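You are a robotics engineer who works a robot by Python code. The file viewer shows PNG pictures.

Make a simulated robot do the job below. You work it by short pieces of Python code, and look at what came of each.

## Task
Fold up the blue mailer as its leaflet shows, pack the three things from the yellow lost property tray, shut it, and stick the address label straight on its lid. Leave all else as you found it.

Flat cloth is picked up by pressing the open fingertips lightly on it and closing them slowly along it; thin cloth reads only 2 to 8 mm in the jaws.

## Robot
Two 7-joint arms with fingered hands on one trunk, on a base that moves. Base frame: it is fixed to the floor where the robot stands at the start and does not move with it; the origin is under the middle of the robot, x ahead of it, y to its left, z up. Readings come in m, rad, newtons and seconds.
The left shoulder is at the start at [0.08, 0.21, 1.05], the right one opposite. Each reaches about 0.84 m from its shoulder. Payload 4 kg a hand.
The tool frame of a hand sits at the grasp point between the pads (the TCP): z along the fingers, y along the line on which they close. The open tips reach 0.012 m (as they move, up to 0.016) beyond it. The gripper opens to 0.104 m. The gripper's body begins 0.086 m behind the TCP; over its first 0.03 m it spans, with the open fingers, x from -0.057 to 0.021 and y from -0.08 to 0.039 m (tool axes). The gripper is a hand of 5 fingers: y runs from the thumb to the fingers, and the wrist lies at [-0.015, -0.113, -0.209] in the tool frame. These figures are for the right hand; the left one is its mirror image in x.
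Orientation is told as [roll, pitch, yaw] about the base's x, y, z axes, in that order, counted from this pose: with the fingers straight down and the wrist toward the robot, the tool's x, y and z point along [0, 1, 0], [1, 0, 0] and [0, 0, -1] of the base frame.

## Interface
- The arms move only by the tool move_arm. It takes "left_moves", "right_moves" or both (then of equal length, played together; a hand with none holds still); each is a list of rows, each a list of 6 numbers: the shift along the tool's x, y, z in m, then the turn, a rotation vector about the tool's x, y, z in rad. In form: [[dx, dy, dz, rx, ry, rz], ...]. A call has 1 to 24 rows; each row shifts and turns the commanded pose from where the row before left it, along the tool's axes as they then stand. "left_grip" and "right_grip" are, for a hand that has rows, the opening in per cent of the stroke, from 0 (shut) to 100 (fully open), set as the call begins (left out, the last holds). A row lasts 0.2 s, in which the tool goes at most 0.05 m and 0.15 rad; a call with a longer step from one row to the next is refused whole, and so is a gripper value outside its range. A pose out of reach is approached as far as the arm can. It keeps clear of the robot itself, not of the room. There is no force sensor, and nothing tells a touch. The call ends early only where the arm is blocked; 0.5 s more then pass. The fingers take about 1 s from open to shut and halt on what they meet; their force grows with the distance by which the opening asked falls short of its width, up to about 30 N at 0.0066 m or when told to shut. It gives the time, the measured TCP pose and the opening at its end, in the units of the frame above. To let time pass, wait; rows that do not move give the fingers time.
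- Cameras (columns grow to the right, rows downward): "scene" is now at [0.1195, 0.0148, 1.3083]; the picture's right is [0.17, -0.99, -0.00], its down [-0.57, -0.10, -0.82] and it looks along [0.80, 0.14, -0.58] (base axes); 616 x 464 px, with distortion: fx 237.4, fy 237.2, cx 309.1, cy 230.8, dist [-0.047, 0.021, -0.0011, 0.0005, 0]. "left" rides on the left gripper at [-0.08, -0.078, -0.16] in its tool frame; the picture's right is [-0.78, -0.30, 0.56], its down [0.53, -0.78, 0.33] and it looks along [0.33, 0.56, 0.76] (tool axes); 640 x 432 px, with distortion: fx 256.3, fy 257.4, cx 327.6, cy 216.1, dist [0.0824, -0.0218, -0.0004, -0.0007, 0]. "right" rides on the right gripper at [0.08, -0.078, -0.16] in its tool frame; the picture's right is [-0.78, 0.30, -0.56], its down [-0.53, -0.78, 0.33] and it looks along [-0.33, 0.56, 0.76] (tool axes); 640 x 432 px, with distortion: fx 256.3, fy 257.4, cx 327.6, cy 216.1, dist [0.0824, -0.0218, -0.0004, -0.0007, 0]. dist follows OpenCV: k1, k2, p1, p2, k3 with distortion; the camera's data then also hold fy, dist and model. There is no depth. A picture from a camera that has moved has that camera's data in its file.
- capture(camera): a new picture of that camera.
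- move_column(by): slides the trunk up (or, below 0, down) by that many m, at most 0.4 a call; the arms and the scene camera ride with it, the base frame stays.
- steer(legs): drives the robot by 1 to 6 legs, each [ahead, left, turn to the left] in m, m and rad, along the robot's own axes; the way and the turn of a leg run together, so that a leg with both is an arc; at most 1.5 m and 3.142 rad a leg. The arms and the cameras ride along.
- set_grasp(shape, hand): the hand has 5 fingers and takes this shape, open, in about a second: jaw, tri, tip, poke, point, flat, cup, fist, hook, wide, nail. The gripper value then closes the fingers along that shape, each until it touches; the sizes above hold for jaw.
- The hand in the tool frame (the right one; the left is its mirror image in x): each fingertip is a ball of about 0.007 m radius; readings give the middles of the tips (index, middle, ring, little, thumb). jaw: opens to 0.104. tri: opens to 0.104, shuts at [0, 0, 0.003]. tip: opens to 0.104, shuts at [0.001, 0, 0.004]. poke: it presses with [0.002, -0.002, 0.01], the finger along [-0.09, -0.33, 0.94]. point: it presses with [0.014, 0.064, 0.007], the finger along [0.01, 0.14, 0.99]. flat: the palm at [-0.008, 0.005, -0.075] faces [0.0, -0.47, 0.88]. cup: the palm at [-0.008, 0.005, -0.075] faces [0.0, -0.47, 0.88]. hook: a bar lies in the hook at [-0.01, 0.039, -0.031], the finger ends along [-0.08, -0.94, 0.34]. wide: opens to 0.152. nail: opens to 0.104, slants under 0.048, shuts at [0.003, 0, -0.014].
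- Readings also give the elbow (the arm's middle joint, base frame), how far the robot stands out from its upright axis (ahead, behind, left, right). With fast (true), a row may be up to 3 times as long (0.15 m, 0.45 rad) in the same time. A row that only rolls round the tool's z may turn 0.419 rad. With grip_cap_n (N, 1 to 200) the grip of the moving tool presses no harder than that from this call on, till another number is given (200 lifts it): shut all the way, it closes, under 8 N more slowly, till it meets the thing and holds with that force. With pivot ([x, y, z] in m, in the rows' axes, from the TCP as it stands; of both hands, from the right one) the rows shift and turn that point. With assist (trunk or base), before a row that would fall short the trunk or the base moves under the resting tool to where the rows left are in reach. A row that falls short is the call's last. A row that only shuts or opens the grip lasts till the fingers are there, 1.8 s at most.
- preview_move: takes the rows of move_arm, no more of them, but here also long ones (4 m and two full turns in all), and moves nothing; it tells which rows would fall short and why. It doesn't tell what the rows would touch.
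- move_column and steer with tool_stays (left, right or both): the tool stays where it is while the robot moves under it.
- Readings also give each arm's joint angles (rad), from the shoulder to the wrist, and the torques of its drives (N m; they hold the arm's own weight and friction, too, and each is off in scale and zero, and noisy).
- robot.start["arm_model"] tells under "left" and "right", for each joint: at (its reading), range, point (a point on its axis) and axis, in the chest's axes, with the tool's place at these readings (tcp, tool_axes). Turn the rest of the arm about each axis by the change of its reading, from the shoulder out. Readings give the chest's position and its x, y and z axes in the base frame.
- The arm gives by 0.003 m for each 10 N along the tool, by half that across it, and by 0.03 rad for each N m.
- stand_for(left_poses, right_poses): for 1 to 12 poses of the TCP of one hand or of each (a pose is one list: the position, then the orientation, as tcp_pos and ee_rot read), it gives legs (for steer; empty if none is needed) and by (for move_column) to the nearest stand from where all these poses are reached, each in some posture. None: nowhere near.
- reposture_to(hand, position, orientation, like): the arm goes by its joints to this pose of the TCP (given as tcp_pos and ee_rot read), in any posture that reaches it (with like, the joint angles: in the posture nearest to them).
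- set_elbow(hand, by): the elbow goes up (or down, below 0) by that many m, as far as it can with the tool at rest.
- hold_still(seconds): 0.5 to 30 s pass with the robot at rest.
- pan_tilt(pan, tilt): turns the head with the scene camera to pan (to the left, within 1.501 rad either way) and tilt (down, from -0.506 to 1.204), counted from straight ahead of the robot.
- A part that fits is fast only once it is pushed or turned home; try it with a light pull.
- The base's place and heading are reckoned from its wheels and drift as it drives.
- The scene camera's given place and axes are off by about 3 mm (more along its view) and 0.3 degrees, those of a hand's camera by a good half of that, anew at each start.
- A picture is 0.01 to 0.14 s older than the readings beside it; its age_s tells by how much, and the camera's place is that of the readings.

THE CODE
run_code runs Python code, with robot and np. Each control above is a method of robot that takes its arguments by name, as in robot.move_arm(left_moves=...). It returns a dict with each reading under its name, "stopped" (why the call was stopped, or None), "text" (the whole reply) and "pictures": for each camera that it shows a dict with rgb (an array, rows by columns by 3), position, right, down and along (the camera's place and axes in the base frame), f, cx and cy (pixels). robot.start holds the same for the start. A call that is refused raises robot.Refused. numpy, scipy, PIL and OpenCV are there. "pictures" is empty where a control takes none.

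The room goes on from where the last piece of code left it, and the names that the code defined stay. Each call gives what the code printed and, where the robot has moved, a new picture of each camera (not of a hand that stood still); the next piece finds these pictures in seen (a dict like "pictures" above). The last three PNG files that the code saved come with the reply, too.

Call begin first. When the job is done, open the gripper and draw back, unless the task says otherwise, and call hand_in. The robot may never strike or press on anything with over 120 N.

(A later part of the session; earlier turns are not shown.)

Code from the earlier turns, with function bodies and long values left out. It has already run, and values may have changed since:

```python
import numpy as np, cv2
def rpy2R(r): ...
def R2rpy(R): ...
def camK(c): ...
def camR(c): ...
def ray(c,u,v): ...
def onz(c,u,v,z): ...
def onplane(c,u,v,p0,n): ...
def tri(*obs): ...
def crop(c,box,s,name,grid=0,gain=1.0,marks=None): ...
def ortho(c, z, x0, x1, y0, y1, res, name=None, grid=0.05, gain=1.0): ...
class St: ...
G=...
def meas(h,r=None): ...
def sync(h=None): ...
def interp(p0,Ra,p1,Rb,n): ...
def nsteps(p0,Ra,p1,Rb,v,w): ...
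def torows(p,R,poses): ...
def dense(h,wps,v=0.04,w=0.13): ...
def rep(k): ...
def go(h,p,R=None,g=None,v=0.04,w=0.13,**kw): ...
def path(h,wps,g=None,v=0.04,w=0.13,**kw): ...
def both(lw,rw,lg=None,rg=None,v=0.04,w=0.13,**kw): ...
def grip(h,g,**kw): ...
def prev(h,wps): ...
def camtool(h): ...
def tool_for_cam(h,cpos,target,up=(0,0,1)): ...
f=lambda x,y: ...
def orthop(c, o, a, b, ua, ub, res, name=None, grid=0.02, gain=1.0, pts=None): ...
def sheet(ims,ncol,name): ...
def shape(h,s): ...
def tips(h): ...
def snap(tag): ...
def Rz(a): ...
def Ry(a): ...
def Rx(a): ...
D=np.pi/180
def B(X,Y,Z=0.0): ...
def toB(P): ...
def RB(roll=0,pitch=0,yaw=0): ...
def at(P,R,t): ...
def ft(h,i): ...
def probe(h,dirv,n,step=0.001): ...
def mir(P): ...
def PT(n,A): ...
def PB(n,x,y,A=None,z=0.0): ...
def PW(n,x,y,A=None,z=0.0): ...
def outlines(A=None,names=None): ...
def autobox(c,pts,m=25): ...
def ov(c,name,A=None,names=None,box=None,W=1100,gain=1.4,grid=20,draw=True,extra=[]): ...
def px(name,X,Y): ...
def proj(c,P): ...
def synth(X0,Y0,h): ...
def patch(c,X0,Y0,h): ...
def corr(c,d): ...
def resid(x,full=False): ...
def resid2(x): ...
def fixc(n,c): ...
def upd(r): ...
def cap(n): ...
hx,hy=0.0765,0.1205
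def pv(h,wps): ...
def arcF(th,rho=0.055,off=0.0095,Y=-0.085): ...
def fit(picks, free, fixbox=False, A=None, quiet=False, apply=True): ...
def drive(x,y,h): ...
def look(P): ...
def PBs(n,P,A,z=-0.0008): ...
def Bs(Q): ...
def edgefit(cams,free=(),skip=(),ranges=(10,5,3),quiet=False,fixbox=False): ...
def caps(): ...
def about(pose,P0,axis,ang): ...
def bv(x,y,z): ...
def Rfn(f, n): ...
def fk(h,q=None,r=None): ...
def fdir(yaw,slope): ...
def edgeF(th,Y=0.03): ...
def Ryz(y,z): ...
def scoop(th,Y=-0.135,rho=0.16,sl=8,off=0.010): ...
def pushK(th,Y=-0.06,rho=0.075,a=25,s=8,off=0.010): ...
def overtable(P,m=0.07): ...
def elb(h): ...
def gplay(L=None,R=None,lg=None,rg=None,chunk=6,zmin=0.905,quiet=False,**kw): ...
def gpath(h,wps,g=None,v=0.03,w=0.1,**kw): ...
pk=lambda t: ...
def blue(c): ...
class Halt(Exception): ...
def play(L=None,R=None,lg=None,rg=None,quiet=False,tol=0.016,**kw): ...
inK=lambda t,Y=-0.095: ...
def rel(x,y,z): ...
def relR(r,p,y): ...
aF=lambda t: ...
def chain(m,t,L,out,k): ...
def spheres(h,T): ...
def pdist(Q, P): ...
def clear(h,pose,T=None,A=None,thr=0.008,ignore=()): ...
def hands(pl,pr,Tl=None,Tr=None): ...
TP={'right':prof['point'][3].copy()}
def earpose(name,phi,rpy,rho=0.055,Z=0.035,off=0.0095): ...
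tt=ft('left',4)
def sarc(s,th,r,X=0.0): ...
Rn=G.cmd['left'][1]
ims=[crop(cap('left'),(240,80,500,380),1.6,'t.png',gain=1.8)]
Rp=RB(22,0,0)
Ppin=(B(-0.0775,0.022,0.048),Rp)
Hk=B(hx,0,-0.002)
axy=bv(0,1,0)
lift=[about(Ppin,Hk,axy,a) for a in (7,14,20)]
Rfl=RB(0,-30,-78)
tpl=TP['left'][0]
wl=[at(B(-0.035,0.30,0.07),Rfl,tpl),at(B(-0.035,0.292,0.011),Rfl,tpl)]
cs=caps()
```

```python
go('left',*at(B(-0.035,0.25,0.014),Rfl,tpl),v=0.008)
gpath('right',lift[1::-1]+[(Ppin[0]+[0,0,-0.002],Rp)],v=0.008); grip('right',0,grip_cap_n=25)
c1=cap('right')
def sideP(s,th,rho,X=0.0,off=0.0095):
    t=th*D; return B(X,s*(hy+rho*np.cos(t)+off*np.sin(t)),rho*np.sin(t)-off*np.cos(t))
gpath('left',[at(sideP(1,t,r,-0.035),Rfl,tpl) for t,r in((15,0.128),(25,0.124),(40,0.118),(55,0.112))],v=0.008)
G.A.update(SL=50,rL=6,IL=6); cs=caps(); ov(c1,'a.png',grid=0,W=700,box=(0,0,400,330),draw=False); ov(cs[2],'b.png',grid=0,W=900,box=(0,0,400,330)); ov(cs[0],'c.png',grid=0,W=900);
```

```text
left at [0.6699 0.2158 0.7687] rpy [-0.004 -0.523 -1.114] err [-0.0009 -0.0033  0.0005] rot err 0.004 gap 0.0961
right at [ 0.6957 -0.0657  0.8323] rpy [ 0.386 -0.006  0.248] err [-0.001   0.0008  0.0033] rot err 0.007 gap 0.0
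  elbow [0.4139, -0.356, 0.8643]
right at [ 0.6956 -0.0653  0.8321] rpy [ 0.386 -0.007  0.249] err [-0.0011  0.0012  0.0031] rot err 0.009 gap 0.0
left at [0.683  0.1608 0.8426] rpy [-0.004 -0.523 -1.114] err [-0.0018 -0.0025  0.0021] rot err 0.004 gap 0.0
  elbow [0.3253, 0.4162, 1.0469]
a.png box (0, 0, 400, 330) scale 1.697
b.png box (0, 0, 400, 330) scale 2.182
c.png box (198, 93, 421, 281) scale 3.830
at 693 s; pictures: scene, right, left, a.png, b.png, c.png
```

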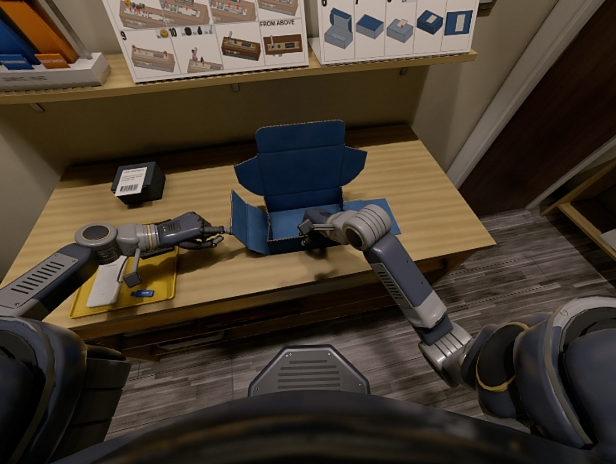

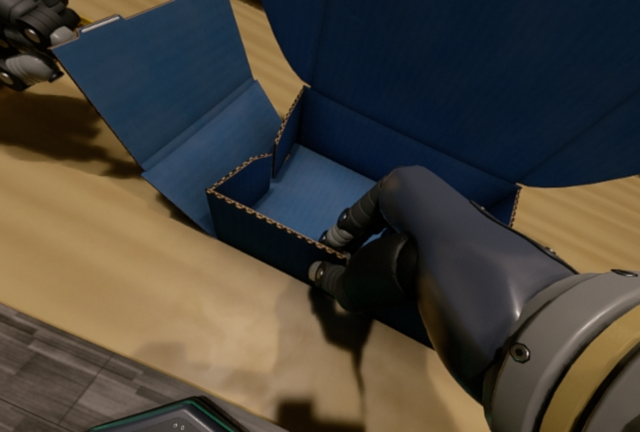

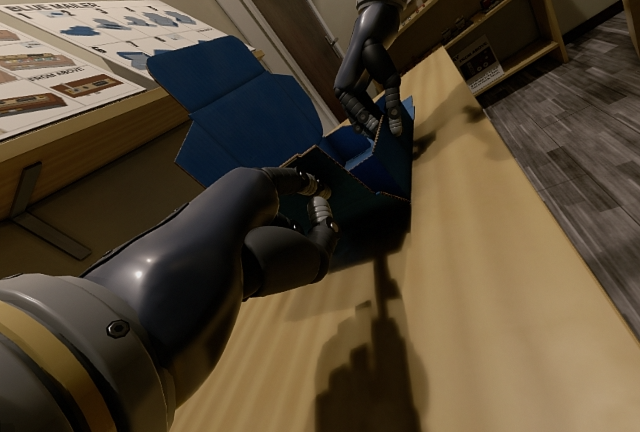

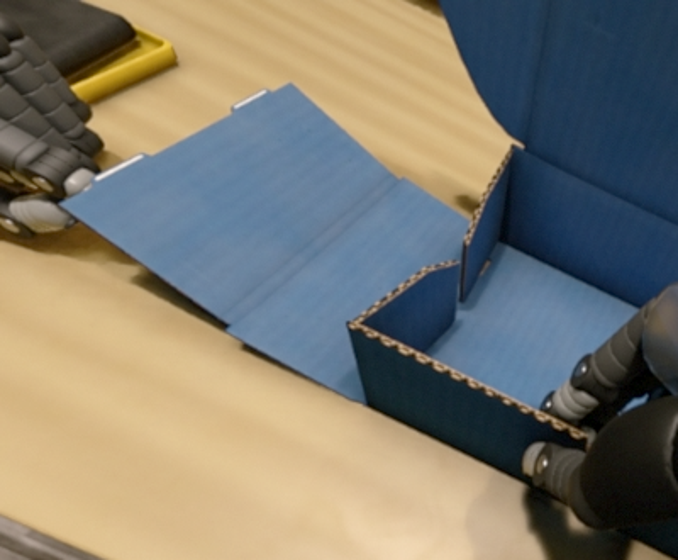

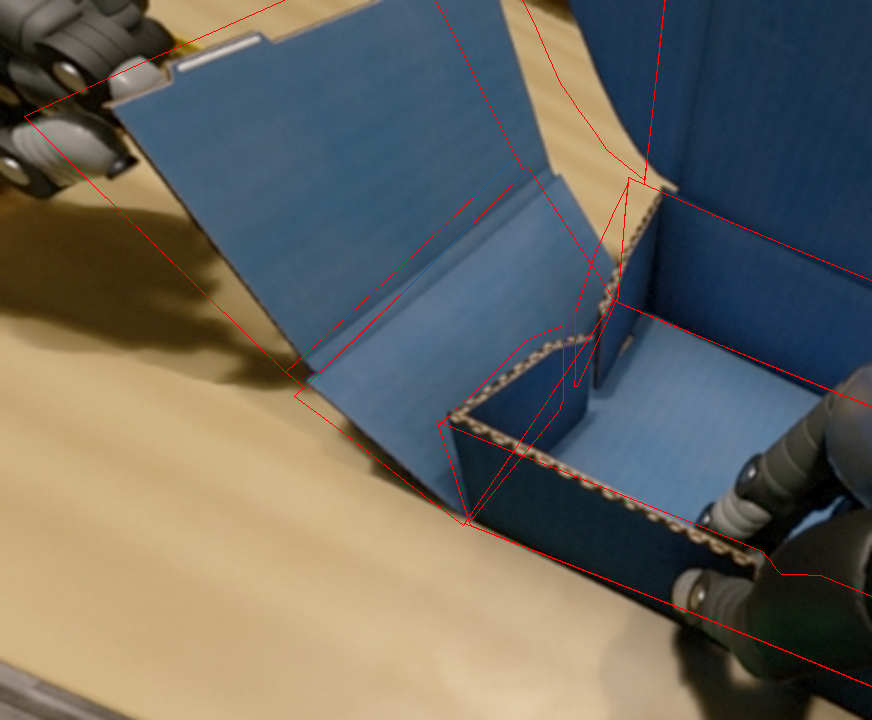

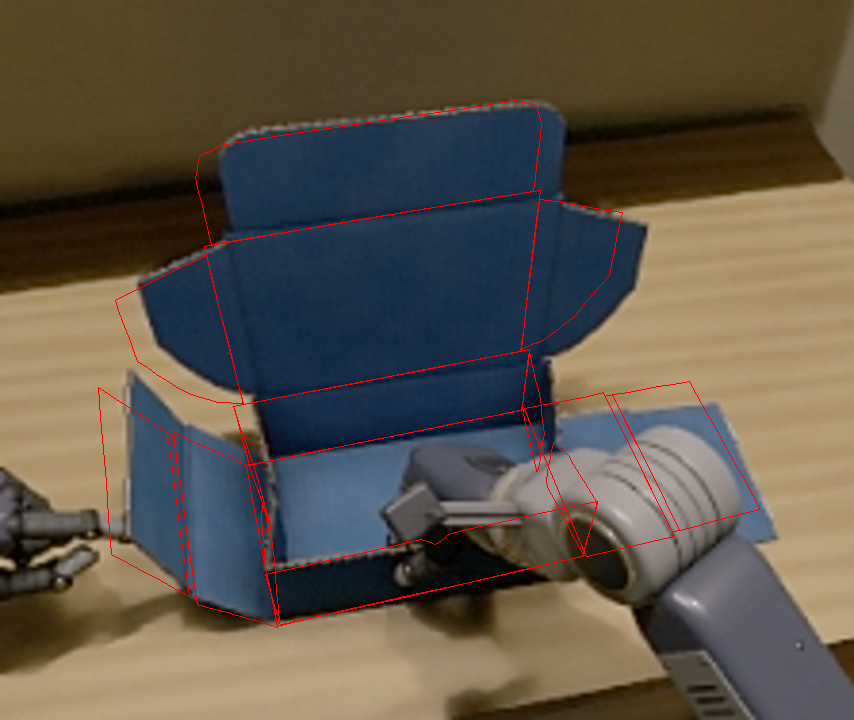

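```python
upd(robot.hold_still(seconds=3))
gpath('left',[at(sideP(1,t,r,-0.035),Rfl,tpl) for t,r in((40,0.12),(25,0.126))]+[at(B(-0.035,0.25,0.022),Rfl,tpl)],v=0.012)
grip('right',30,grip_cap_n=200)
gpath('right',[(B(-0.078,0.01,0.125),Rp),(B(-0.04,-0.03,0.14),RB(0,0,60))],v=0.02)
G.box[2]-=0.08; G.A.update(SL=18,rL=3,IL=3); cs=caps(); edgefit(cs,['K','lid'],skip=('F','eFL','eFR','base','SL','rL','IL'),ranges=(14,7,3)); edgefit(cs,['SL','rL'],skip=('F','eFL','eFR','base'),ranges=(14,7,3),fixbox=True)
ov(cs[2],'b.png',grid=0,W=900); ov(cs[0],'c.png',grid=0,W=900);
```

```text
left at [0.6702 0.2173 0.777 ] rpy [-0.004 -0.523 -1.113] err [-0.0006 -0.0018  0.0008] rot err 0.004 gap 0.0957
  elbow [0.317, 0.4011, 1.016]
right at [ 0.6954 -0.0658  0.8296] rpy [0.383 0.002 0.247] err [-0.0013  0.0007  0.0006] rot err 0.003 gap 0.0308
right at [ 0.7433 -0.1069  0.9238] rpy [0.    0.003 1.297] err [-0.0024  0.001   0.0008] rot err 0.006 gap 0.0309
  elbow [0.559, -0.4124, 0.9757]
box [ 0.7733 -0.0789  0.1582] {'K': (90.0, 12), 'lid': (-1.5, 8)} n 289 med res 0.42
box [ 0.7733 -0.0789  0.1582] {'SL': (28.7, 32), 'rL': (4.0, 0)} n 383 med res 0.44
b.png box (161, 18, 640, 432) scale 1.739
c.png box (189, 94, 426, 279) scale 3.797
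at 704 s; pictures: scene, right, left, b.png, c.png
```

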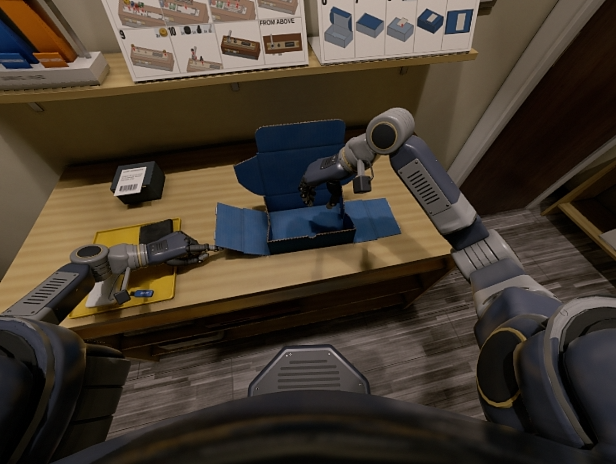

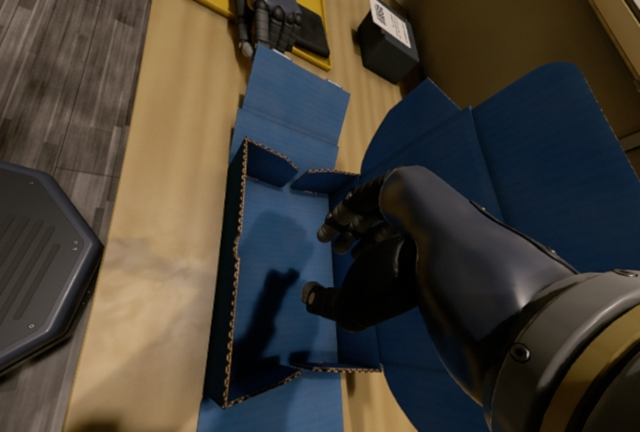

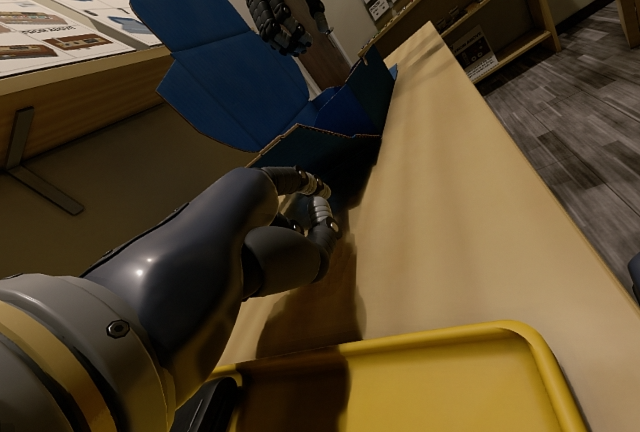

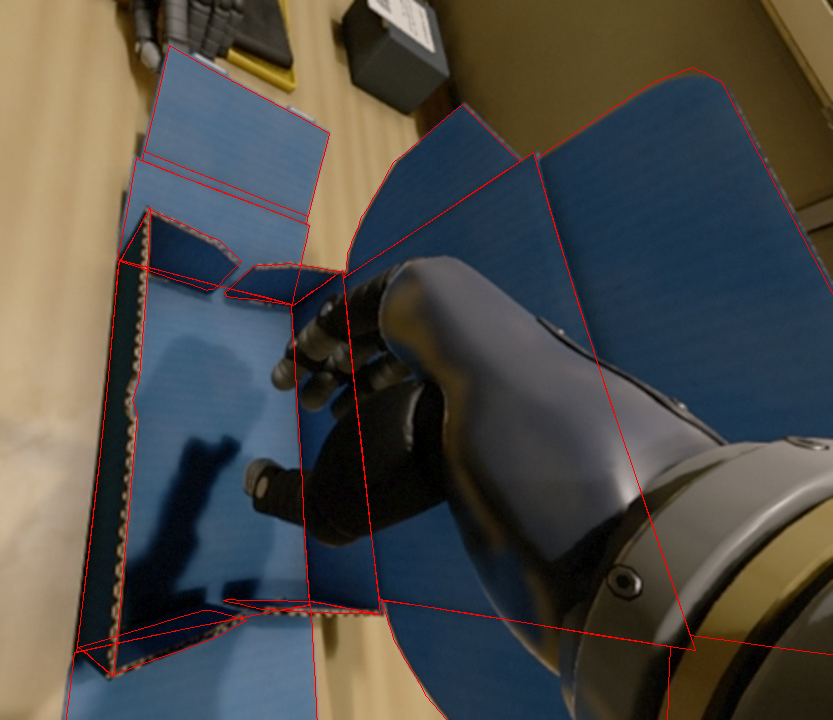

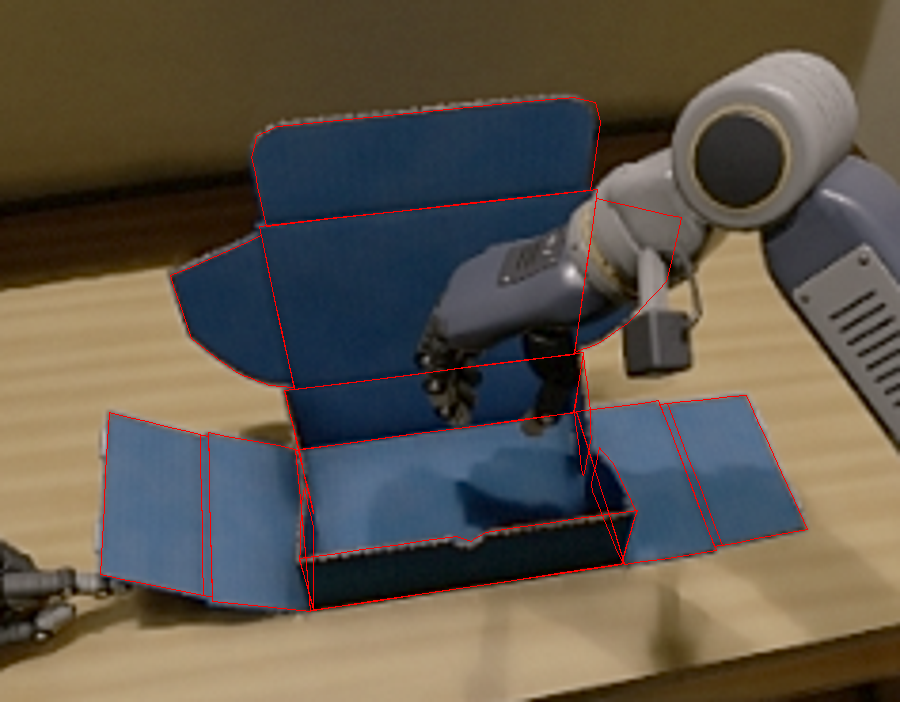

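```python
Rr_=RB(0,0,88)
gpath('right',[(B(-0.015,-0.02,0.11),Rr_),(B(-0.015,-0.02,0.025),Rr_)],g=100); go('right',B(-0.015,-0.02,0.004),v=0.006)
Rfl=RB(0,-30,-82)
wS=[at(sideP(1,t,r,-0.01),Rfl,tpl) for t,r in((20,0.125),(30,0.12),(45,0.112),(60,0.106),(75,0.102),(88,0.10),(97,0.10))]
print(pv('left',wS))
gpath('left',wS[:1],v=0.01); gpath('left',wS[1:],v=0.008); upd(robot.hold_still(seconds=8))
G.A.update(SL=89,rL=12,IL=12); cs=caps(); ov(cs[2],'a.png',grid=0,W=900,box=(200,0,520,260)); ov(cs[0],'b.png',grid=0,W=900);
```

```text
right at [ 0.7604 -0.0994  0.8087] rpy [0.007 0.001 1.701] err [-0.0012  0.0017  0.0007] rot err 0.010 gap 0.0955
  elbow [0.5539, -0.3866, 0.9551]
right at [ 0.7608 -0.0996  0.7937] rpy [-0.002 -0.015  1.701] err [-0.0008  0.0015  0.0067] rot err 0.017 gap 0.0947
every row is in reach
left at [0.722  0.2108 0.7884] rpy [-0.006 -0.526 -1.269] err [-0.     -0.0022  0.0003] rot err 0.006 gap 0.0957
  elbow [0.391, 0.3991, 1.0121]
left at [0.741  0.0914 0.8568] rpy [-0.006 -0.528 -1.27 ] err [-0.0005  0.0004  0.0022] rot err 0.007 gap 0.0961
  elbow [0.415, 0.3991, 1.0252]
a.png box (200, 0, 520, 260) scale 2.769
b.png box (208, 93, 426, 279) scale 3.871
at 726 s; pictures: scene, right, left, a.png, b.png
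```

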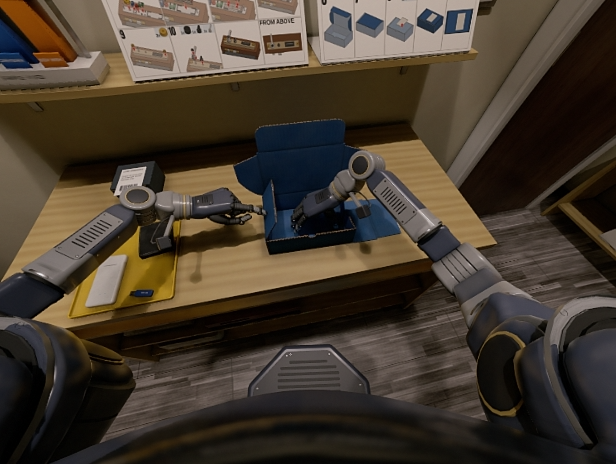

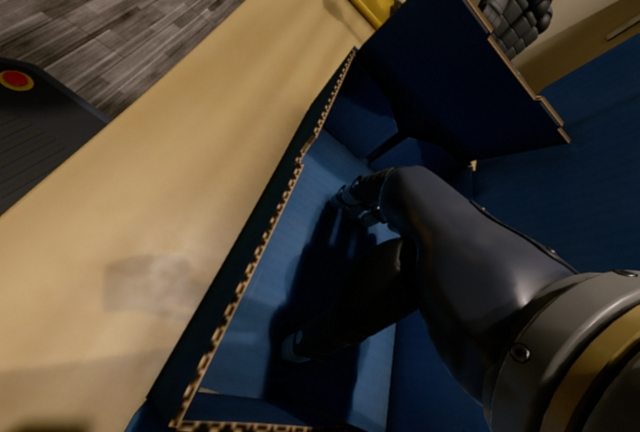

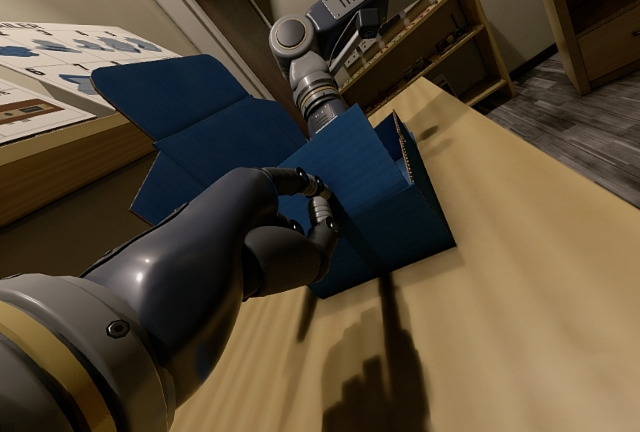

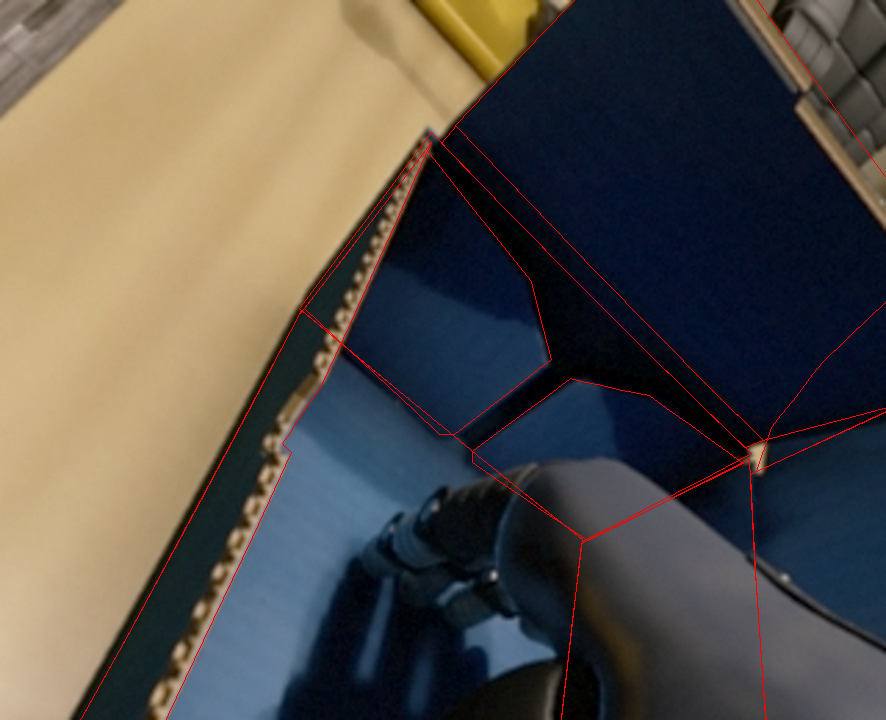

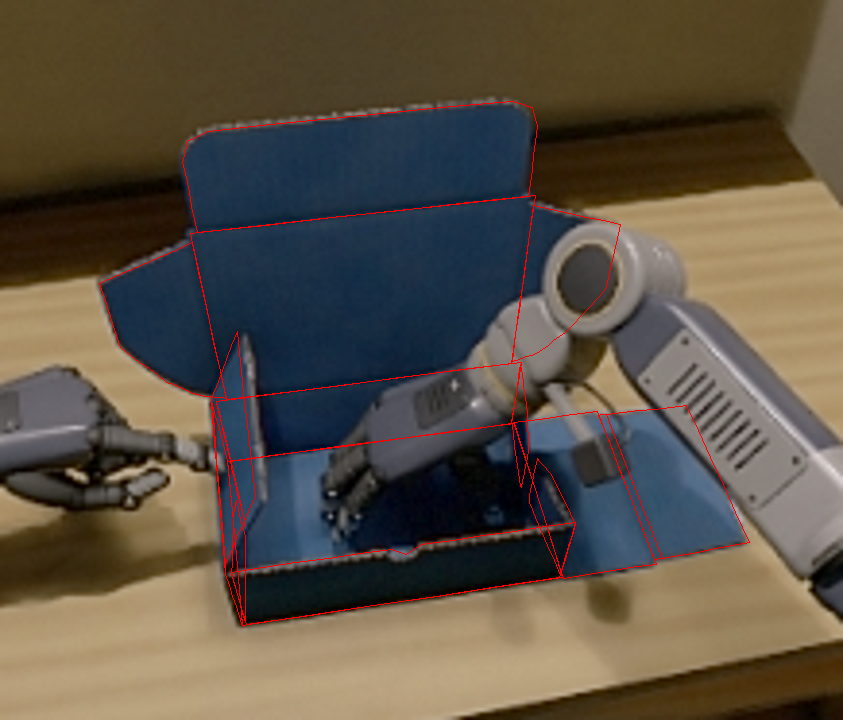

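```python
gpath('left',[wS[4],wS[3],wS[2],(wS[2][0]+bv(0,0.05,0.03),None)],v=0.015,quiet=True)
go('right',G.cmd['right'][0]+[0,0,0.11],v=0.02,quiet=True)
gpath('right',[(B(-0.04,-0.22,0.15),RB(0,-10,80)),(B(-0.05,-0.31,0.13),RB(0,-22,76))]); shape('right','point')
gpath('left',[(B(-0.1,0.28,0.2),RB(0,-10,-60))],quiet=True); shape('left','jaw')
Rp=RB(-22,0,-0)
gpath('left',[(B(-0.10,0.10,0.21),RB(-15,0,-25)),(B(-0.078,-0.02,0.14),Rp)],g=30)
G.A.update(SL=70,rL=5,IL=5); cs=caps(); edgefit(cs,['K','lid'],skip=('F','eFL','eFR','base','SL','rL','IL'),ranges=(10,5,3)); edgefit(cs,['SL','rL'],skip=('F','eFL','eFR','base'),ranges=(14,7,3),fixbox=True)
ov(cs[2],'b.png',grid=0,W=900); ov(cs[0],'c.png',grid=0,W=900);
```

```text
right at [ 0.7745 -0.3919  0.9136] rpy [ 0.002 -0.388  1.492] err [0.0018 0.001  0.0006] rot err 0.009 gap 0.093
  elbow [0.4942, -0.4903, 0.9808]
left at [ 0.6984 -0.1143  0.9237] rpy [-0.384  0.001  0.152] err [-0.001  -0.0033  0.0007] rot err 0.006 gap 0.0318
  elbow [0.5975, 0.2564, 1.0596]
box [ 0.7713 -0.0778  0.1648] {'K': (87.6, 2), 'lid': (1.2, 9)} n 354 med res 0.50
box [ 0.7713 -0.0778  0.1648] {'SL': (67.5, 20), 'rL': (5.0, 2)} n 418 med res 0.50
b.png box (202, 19, 486, 335) scale 2.278
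c.png box (206, 94, 425, 280) scale 3.871
at 747 s; pictures: scene, right, left, b.png, c.png
```

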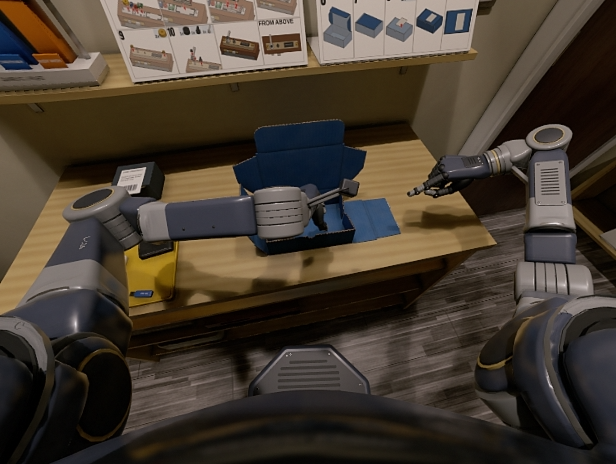

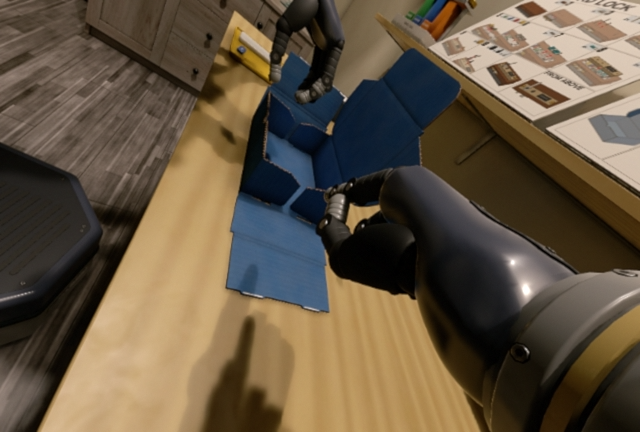

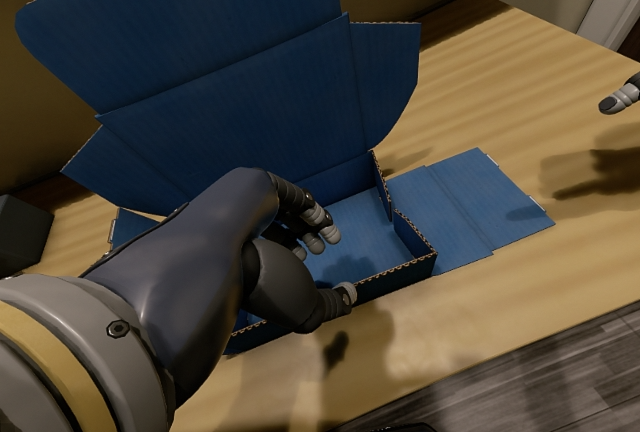

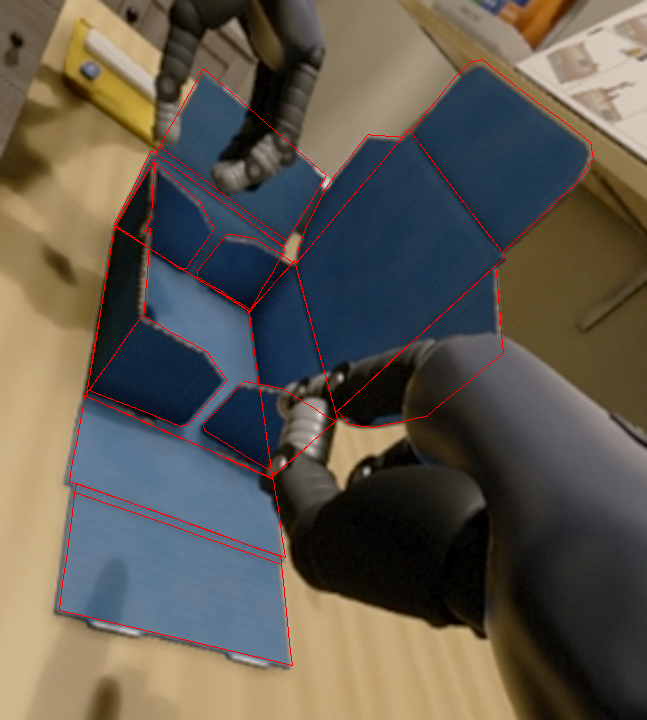

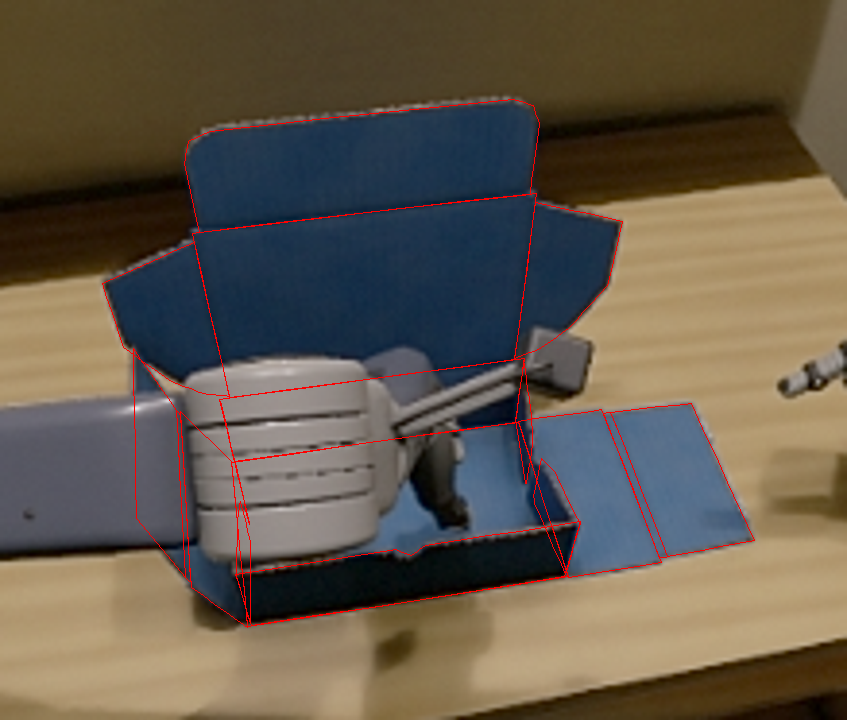

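```python
import inspect
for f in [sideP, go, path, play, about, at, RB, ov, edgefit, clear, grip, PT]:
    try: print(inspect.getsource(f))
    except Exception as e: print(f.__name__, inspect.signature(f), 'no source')
cs=caps()
ov(cs[0],'a.png'); ov(cs[1],'b.png'); ov(cs[2],'c.png')
print(G.A,G.box); rep('left'); rep('right')
```

```text
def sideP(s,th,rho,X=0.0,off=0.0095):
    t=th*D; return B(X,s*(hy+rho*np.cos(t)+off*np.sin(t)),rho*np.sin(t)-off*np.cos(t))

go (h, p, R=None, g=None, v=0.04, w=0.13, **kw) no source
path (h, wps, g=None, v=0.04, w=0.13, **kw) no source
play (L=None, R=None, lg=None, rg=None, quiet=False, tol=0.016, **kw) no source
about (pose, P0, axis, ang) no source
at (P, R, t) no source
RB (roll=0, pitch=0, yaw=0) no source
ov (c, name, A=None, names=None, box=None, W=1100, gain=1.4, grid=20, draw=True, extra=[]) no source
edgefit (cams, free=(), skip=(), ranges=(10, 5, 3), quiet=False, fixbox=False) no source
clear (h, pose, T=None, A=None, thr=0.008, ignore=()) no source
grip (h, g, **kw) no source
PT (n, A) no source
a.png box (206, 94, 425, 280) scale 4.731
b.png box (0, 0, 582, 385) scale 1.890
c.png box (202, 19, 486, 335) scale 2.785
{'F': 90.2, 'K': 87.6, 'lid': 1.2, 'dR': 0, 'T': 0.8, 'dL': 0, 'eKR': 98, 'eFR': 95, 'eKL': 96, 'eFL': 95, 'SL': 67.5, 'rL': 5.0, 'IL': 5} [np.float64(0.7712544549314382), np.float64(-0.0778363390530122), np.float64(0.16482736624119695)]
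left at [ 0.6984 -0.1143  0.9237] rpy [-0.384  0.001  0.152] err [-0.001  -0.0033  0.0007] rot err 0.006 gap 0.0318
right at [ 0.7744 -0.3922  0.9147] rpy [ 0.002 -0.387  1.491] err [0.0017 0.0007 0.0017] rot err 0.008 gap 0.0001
at 747 s; pictures: a.png, b.png, c.png
```

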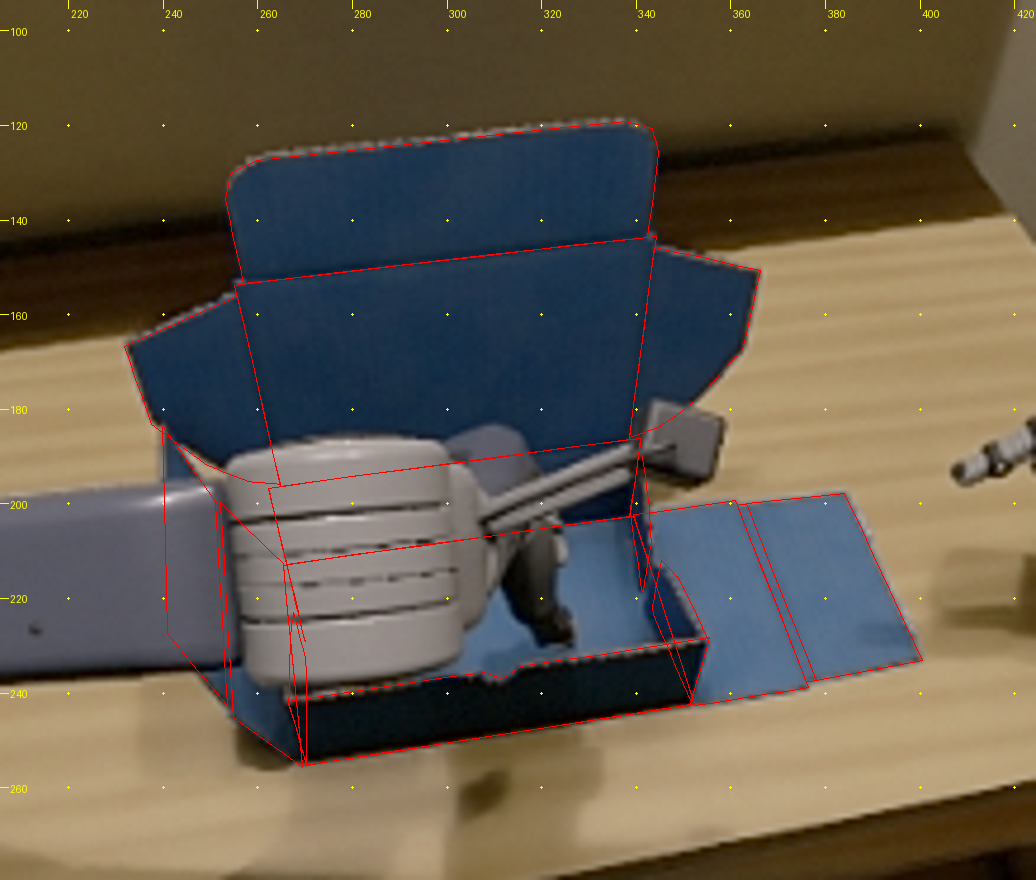

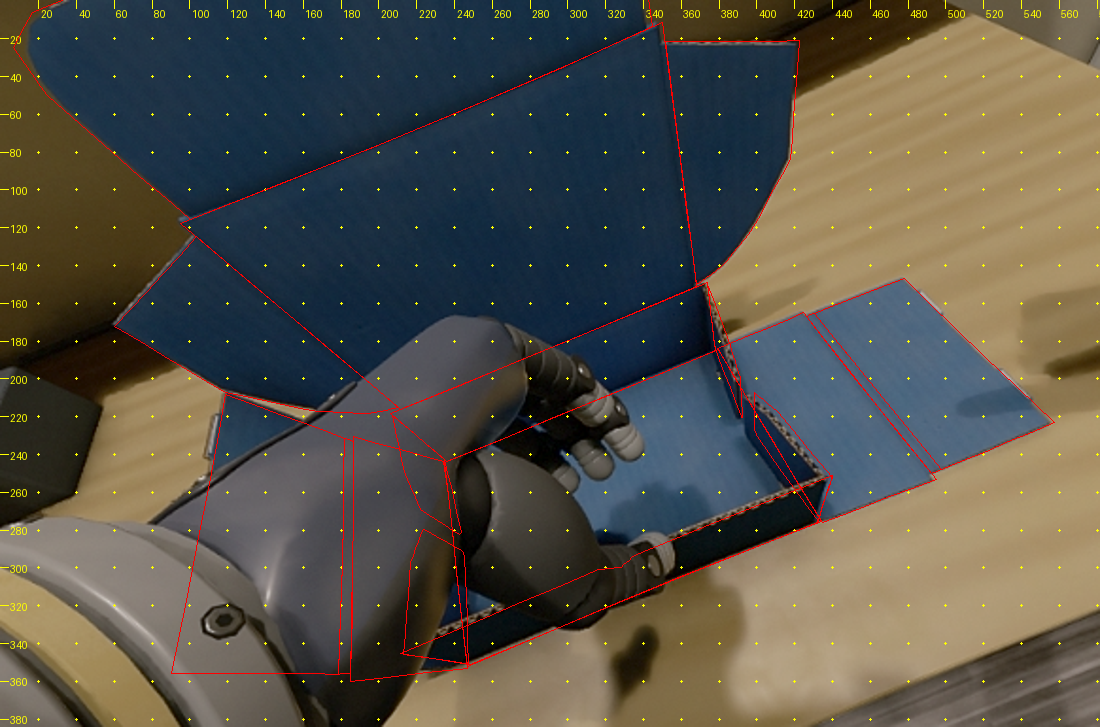

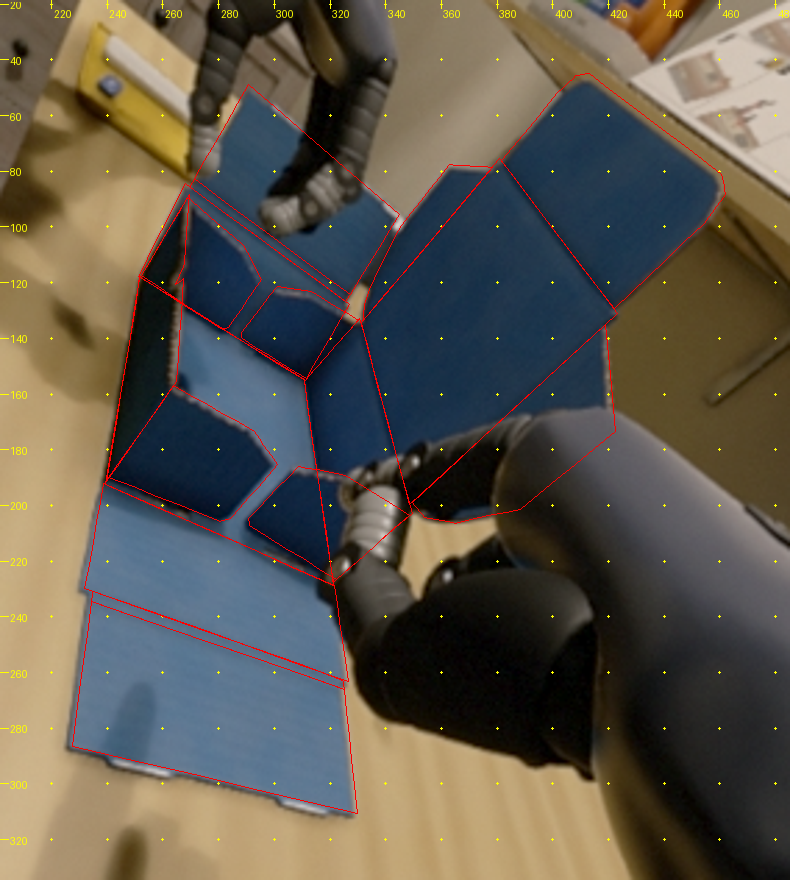

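```python
Rp=RB(-22,0,0)
Ppin=(B(-0.0775,-0.022,0.048),Rp)
print('clear',clear('left',Ppin))
path('left',[(B(-0.0775,-0.022,0.10),Rp),Ppin],v=0.03)
grip('left',0,grip_cap_n=15)
rep('left')
wps=[about(Ppin,B(hx,0,-0.002),bv(0,1,0),a) for a in (7,14,20)]
print([np.round(toB(w[0]),3) for w in wps])
path('left',wps,v=0.02,w=0.06)
rep('left')
cs=caps()
ov(cs[0],'a.png',draw=False); ov(cs[2],'c.png',draw=False)
```

```text
clear []
left at [ 0.6969 -0.1155  0.8321] rpy [-0.384 -0.001  0.158] err [-0.0015 -0.0032  0.0011] rot err 0.007 gap 0.0318
left at [ 0.6967 -0.1155  0.8324] rpy [-0.384  0.     0.156] err [-0.0017 -0.0032  0.0014] rot err 0.009 gap 0.0003
left at [ 0.6967 -0.1155  0.8324] rpy [-0.384  0.     0.156] err [-0.0017 -0.0032  0.0014] rot err 0.009 gap 0.0003
[array([-0.07 , -0.022,  0.066]), array([-0.061, -0.022,  0.084]), array([-0.051, -0.022,  0.098])]
left at [ 0.7234 -0.1094  0.8828] rpy [-0.382  0.346  0.165] err [-0.001  -0.0015  0.0021] rot err 0.004 gap 0.0003
left at [ 0.7234 -0.1094  0.8828] rpy [-0.382  0.346  0.165] err [-0.001  -0.0015  0.0021] rot err 0.004 gap 0.0003
a.png box (206, 94, 425, 280) scale 4.731
c.png box (202, 19, 486, 335) scale 2.785
at 752 s; pictures: scene, left, a.png, c.png
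```

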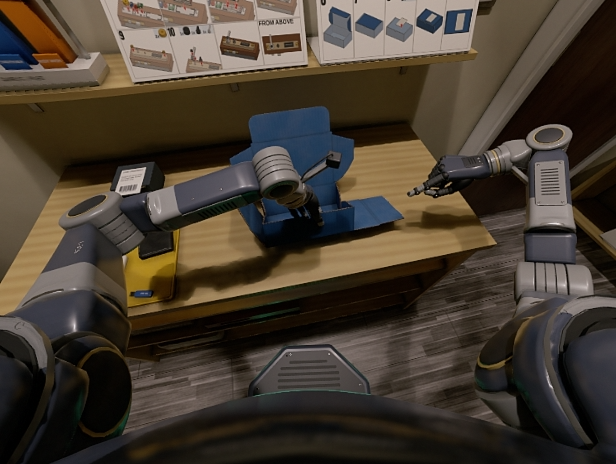

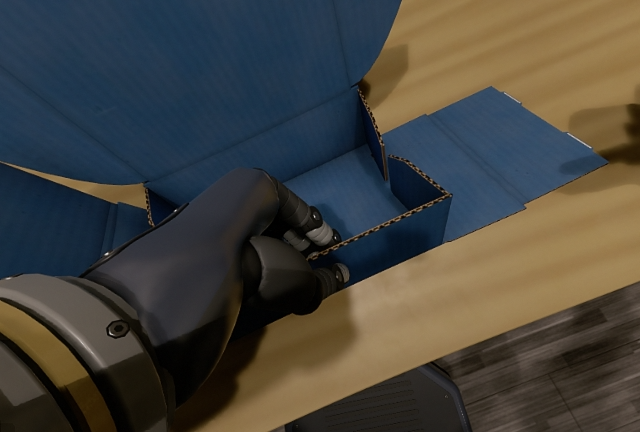

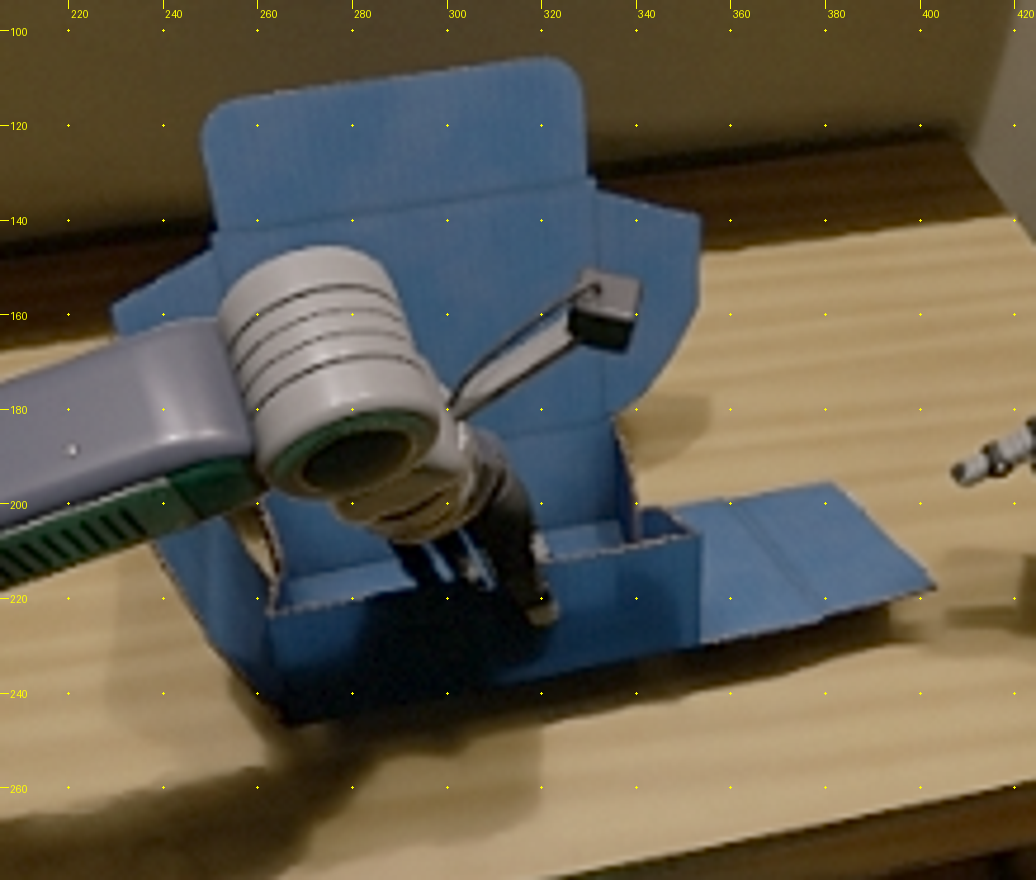

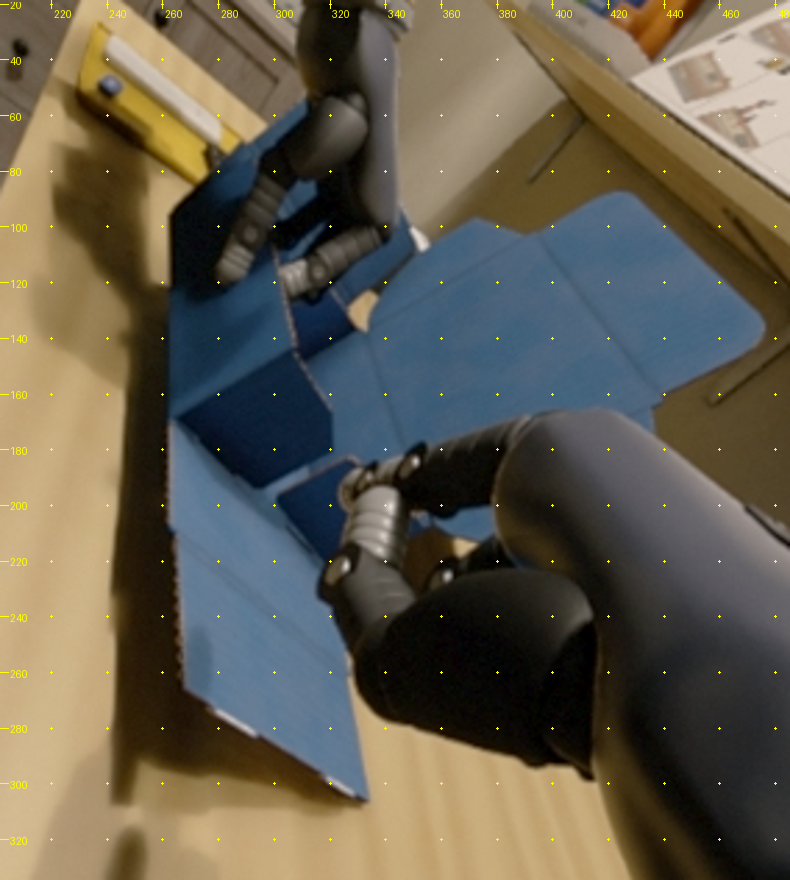

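```python
Rr=RB(0,-30,78); tr=TP['right'][0]
w=[at(B(-0.035,-0.30,0.06),Rr,tr),at(B(-0.035,-0.292,0.011),Rr,tr),at(B(-0.035,-0.25,0.014),Rr,tr)]
for q in w: print(clear('right',q))
gpath('right',w[:2],v=0.03)
rep('right'); print(np.round([toB(t) for t in tips('right')],4))
gpath('right',w[2:],v=0.02)
rep('right'); print(np.round([toB(t) for t in tips('right')],4))
cs=caps()
ov(cs[0],'a.png',draw=False,box=(206,94,460,290))
```

```text
[]
['table/thumb1 -1']
['IR/indextip 2', 'table/thumb1 2']
Traceback (most recent call last):
  File "code103", line 4, in <module>
    gpath('right',w[:2],v=0.03)
    ~~~~~^^^^^^^^^^^^^^^^^^^^^^
Halt: preview: right hand would fall short: row 4, 5, 6 (row 4: joint 4 at its end (1 is at the shoulder); short by 0.014 m and 0.017 rad; the last pose is in reach with the trunk moved by -0.1 m; with assist the robot looks for a place from which the rows are in reach)
right fingertips at the last pose, as now bent (base frame): [[0.785, -0.372, 0.79], [0.805, -0.46, 0.809], [0.82, -0.466, 0.812], [0.832, -0.46
at 752 s; pictures: scene
```

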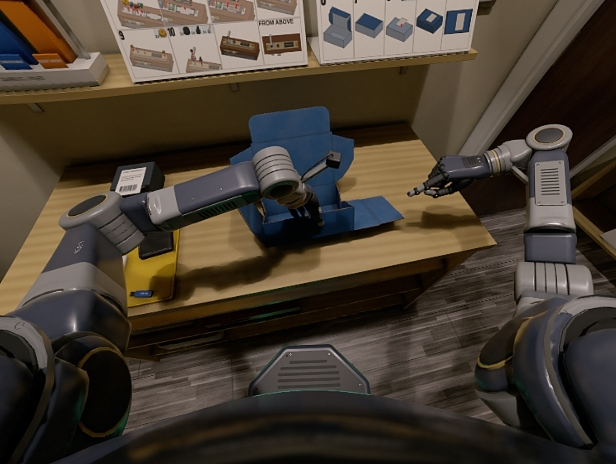

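```python
for yaw in (70,62,55):
  for pit in (-28,-24):
    Rr=RB(0,pit,yaw)
    w=[at(B(-0.04,-0.30,0.06),Rr,tr),at(B(-0.04,-0.292,0.011),Rr,tr),at(B(-0.035,-0.25,0.014),Rr,tr)]
    print(yaw,pit,[clear('right',q) for q in w])
    print(str(pv('right',w))[:300])
```

```text
70 -28 [[], ['table/thumb1 1'], ['IR/indextip 3', 'table/thumb1 4']]
every row is in reach
70 -24 [[], ['table/indextip 2'], ['IR/indextip 3', 'table/indextip 5']]
every row is in reach
62 -28 [[], ['table/thumb1 1'], ['IR/indextip 3', 'table/thumb1 4']]
every row is in reach
62 -24 [[], ['table/indextip 2'], ['IR/indextip 3', 'table/indextip 5']]
every row is in reach
55 -28 [[], ['table/thumb1 1'], ['IR/indextip 3', 'table/thumb1 4']]
every row is in reach
55 -24 [[], ['table/indextip 2'], ['IR/indextip 3', 'table/indextip 5']]
every row is in reach
at 752 s; pictures: scene
```

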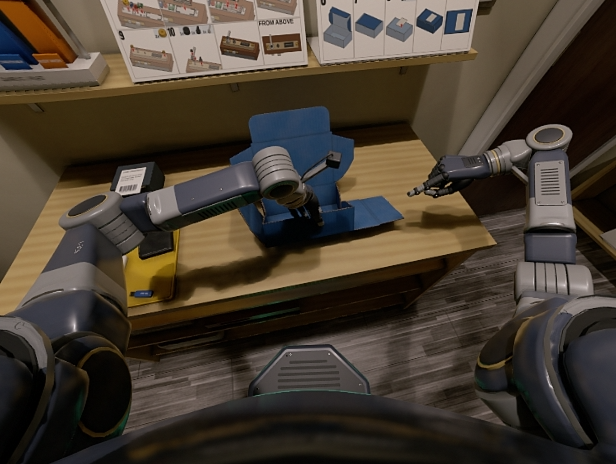

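```python
Rr=RB(0,-27,68)
w=[at(B(-0.04,-0.30,0.06),Rr,tr),at(B(-0.04,-0.292,0.012),Rr,tr),at(B(-0.035,-0.25,0.014),Rr,tr)]
gpath('right',w[:2],v=0.03)
rep('right'); print(np.round([toB(t) for t in tips('right')],4))
gpath('right',w[2:],v=0.02)
rep('right'); print(np.round([toB(t) for t in tips('right')],4))
cs=caps()
ov(cs[0],'a.png',draw=False,box=(206,94,460,290))
```

```text
right at [ 0.7797 -0.4283  0.7682] rpy [ 0.006 -0.469  1.356] err [-0.0011  0.0019  0.0018] rot err 0.009 gap 0.0001
  elbow [0.4995, -0.4723, 0.9686]
right at [ 0.7797 -0.4283  0.7682] rpy [ 0.006 -0.469  1.356] err [-0.0011  0.0019  0.0018] rot err 0.009 gap 0.0001
[[-0.0406 -0.292   0.0098]
 [-0.0515 -0.3799  0.0331]
 [-0.0394 -0.3911  0.0367]
 [-0.029  -0.3974  0.0402]
 [-0.0602 -0.3261  0.0229]]
right at [ 0.7779 -0.385   0.7696] rpy [ 0.005 -0.466  1.357] err [-0.0009  0.0029  0.0012] rot err 0.010 gap 0.0001
  elbow [0.4777, -0.4617, 0.9415]
right at [ 0.7779 -0.385   0.7696] rpy [ 0.005 -0.466  1.357] err [-0.0009  0.0029  0.0012] rot err 0.010 gap 0.0001
[[-0.0353 -0.2489  0.011 ]
 [-0.0461 -0.3368  0.0346]
 [-0.0341 -0.348   0.0382]
 [-0.0236 -0.3543  0.0417]
 [-0.0549 -0.2829  0.0242]]
a.png box (206, 94, 460, 290) scale 4.331
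at 755 s; pictures: scene, right, a.png
```

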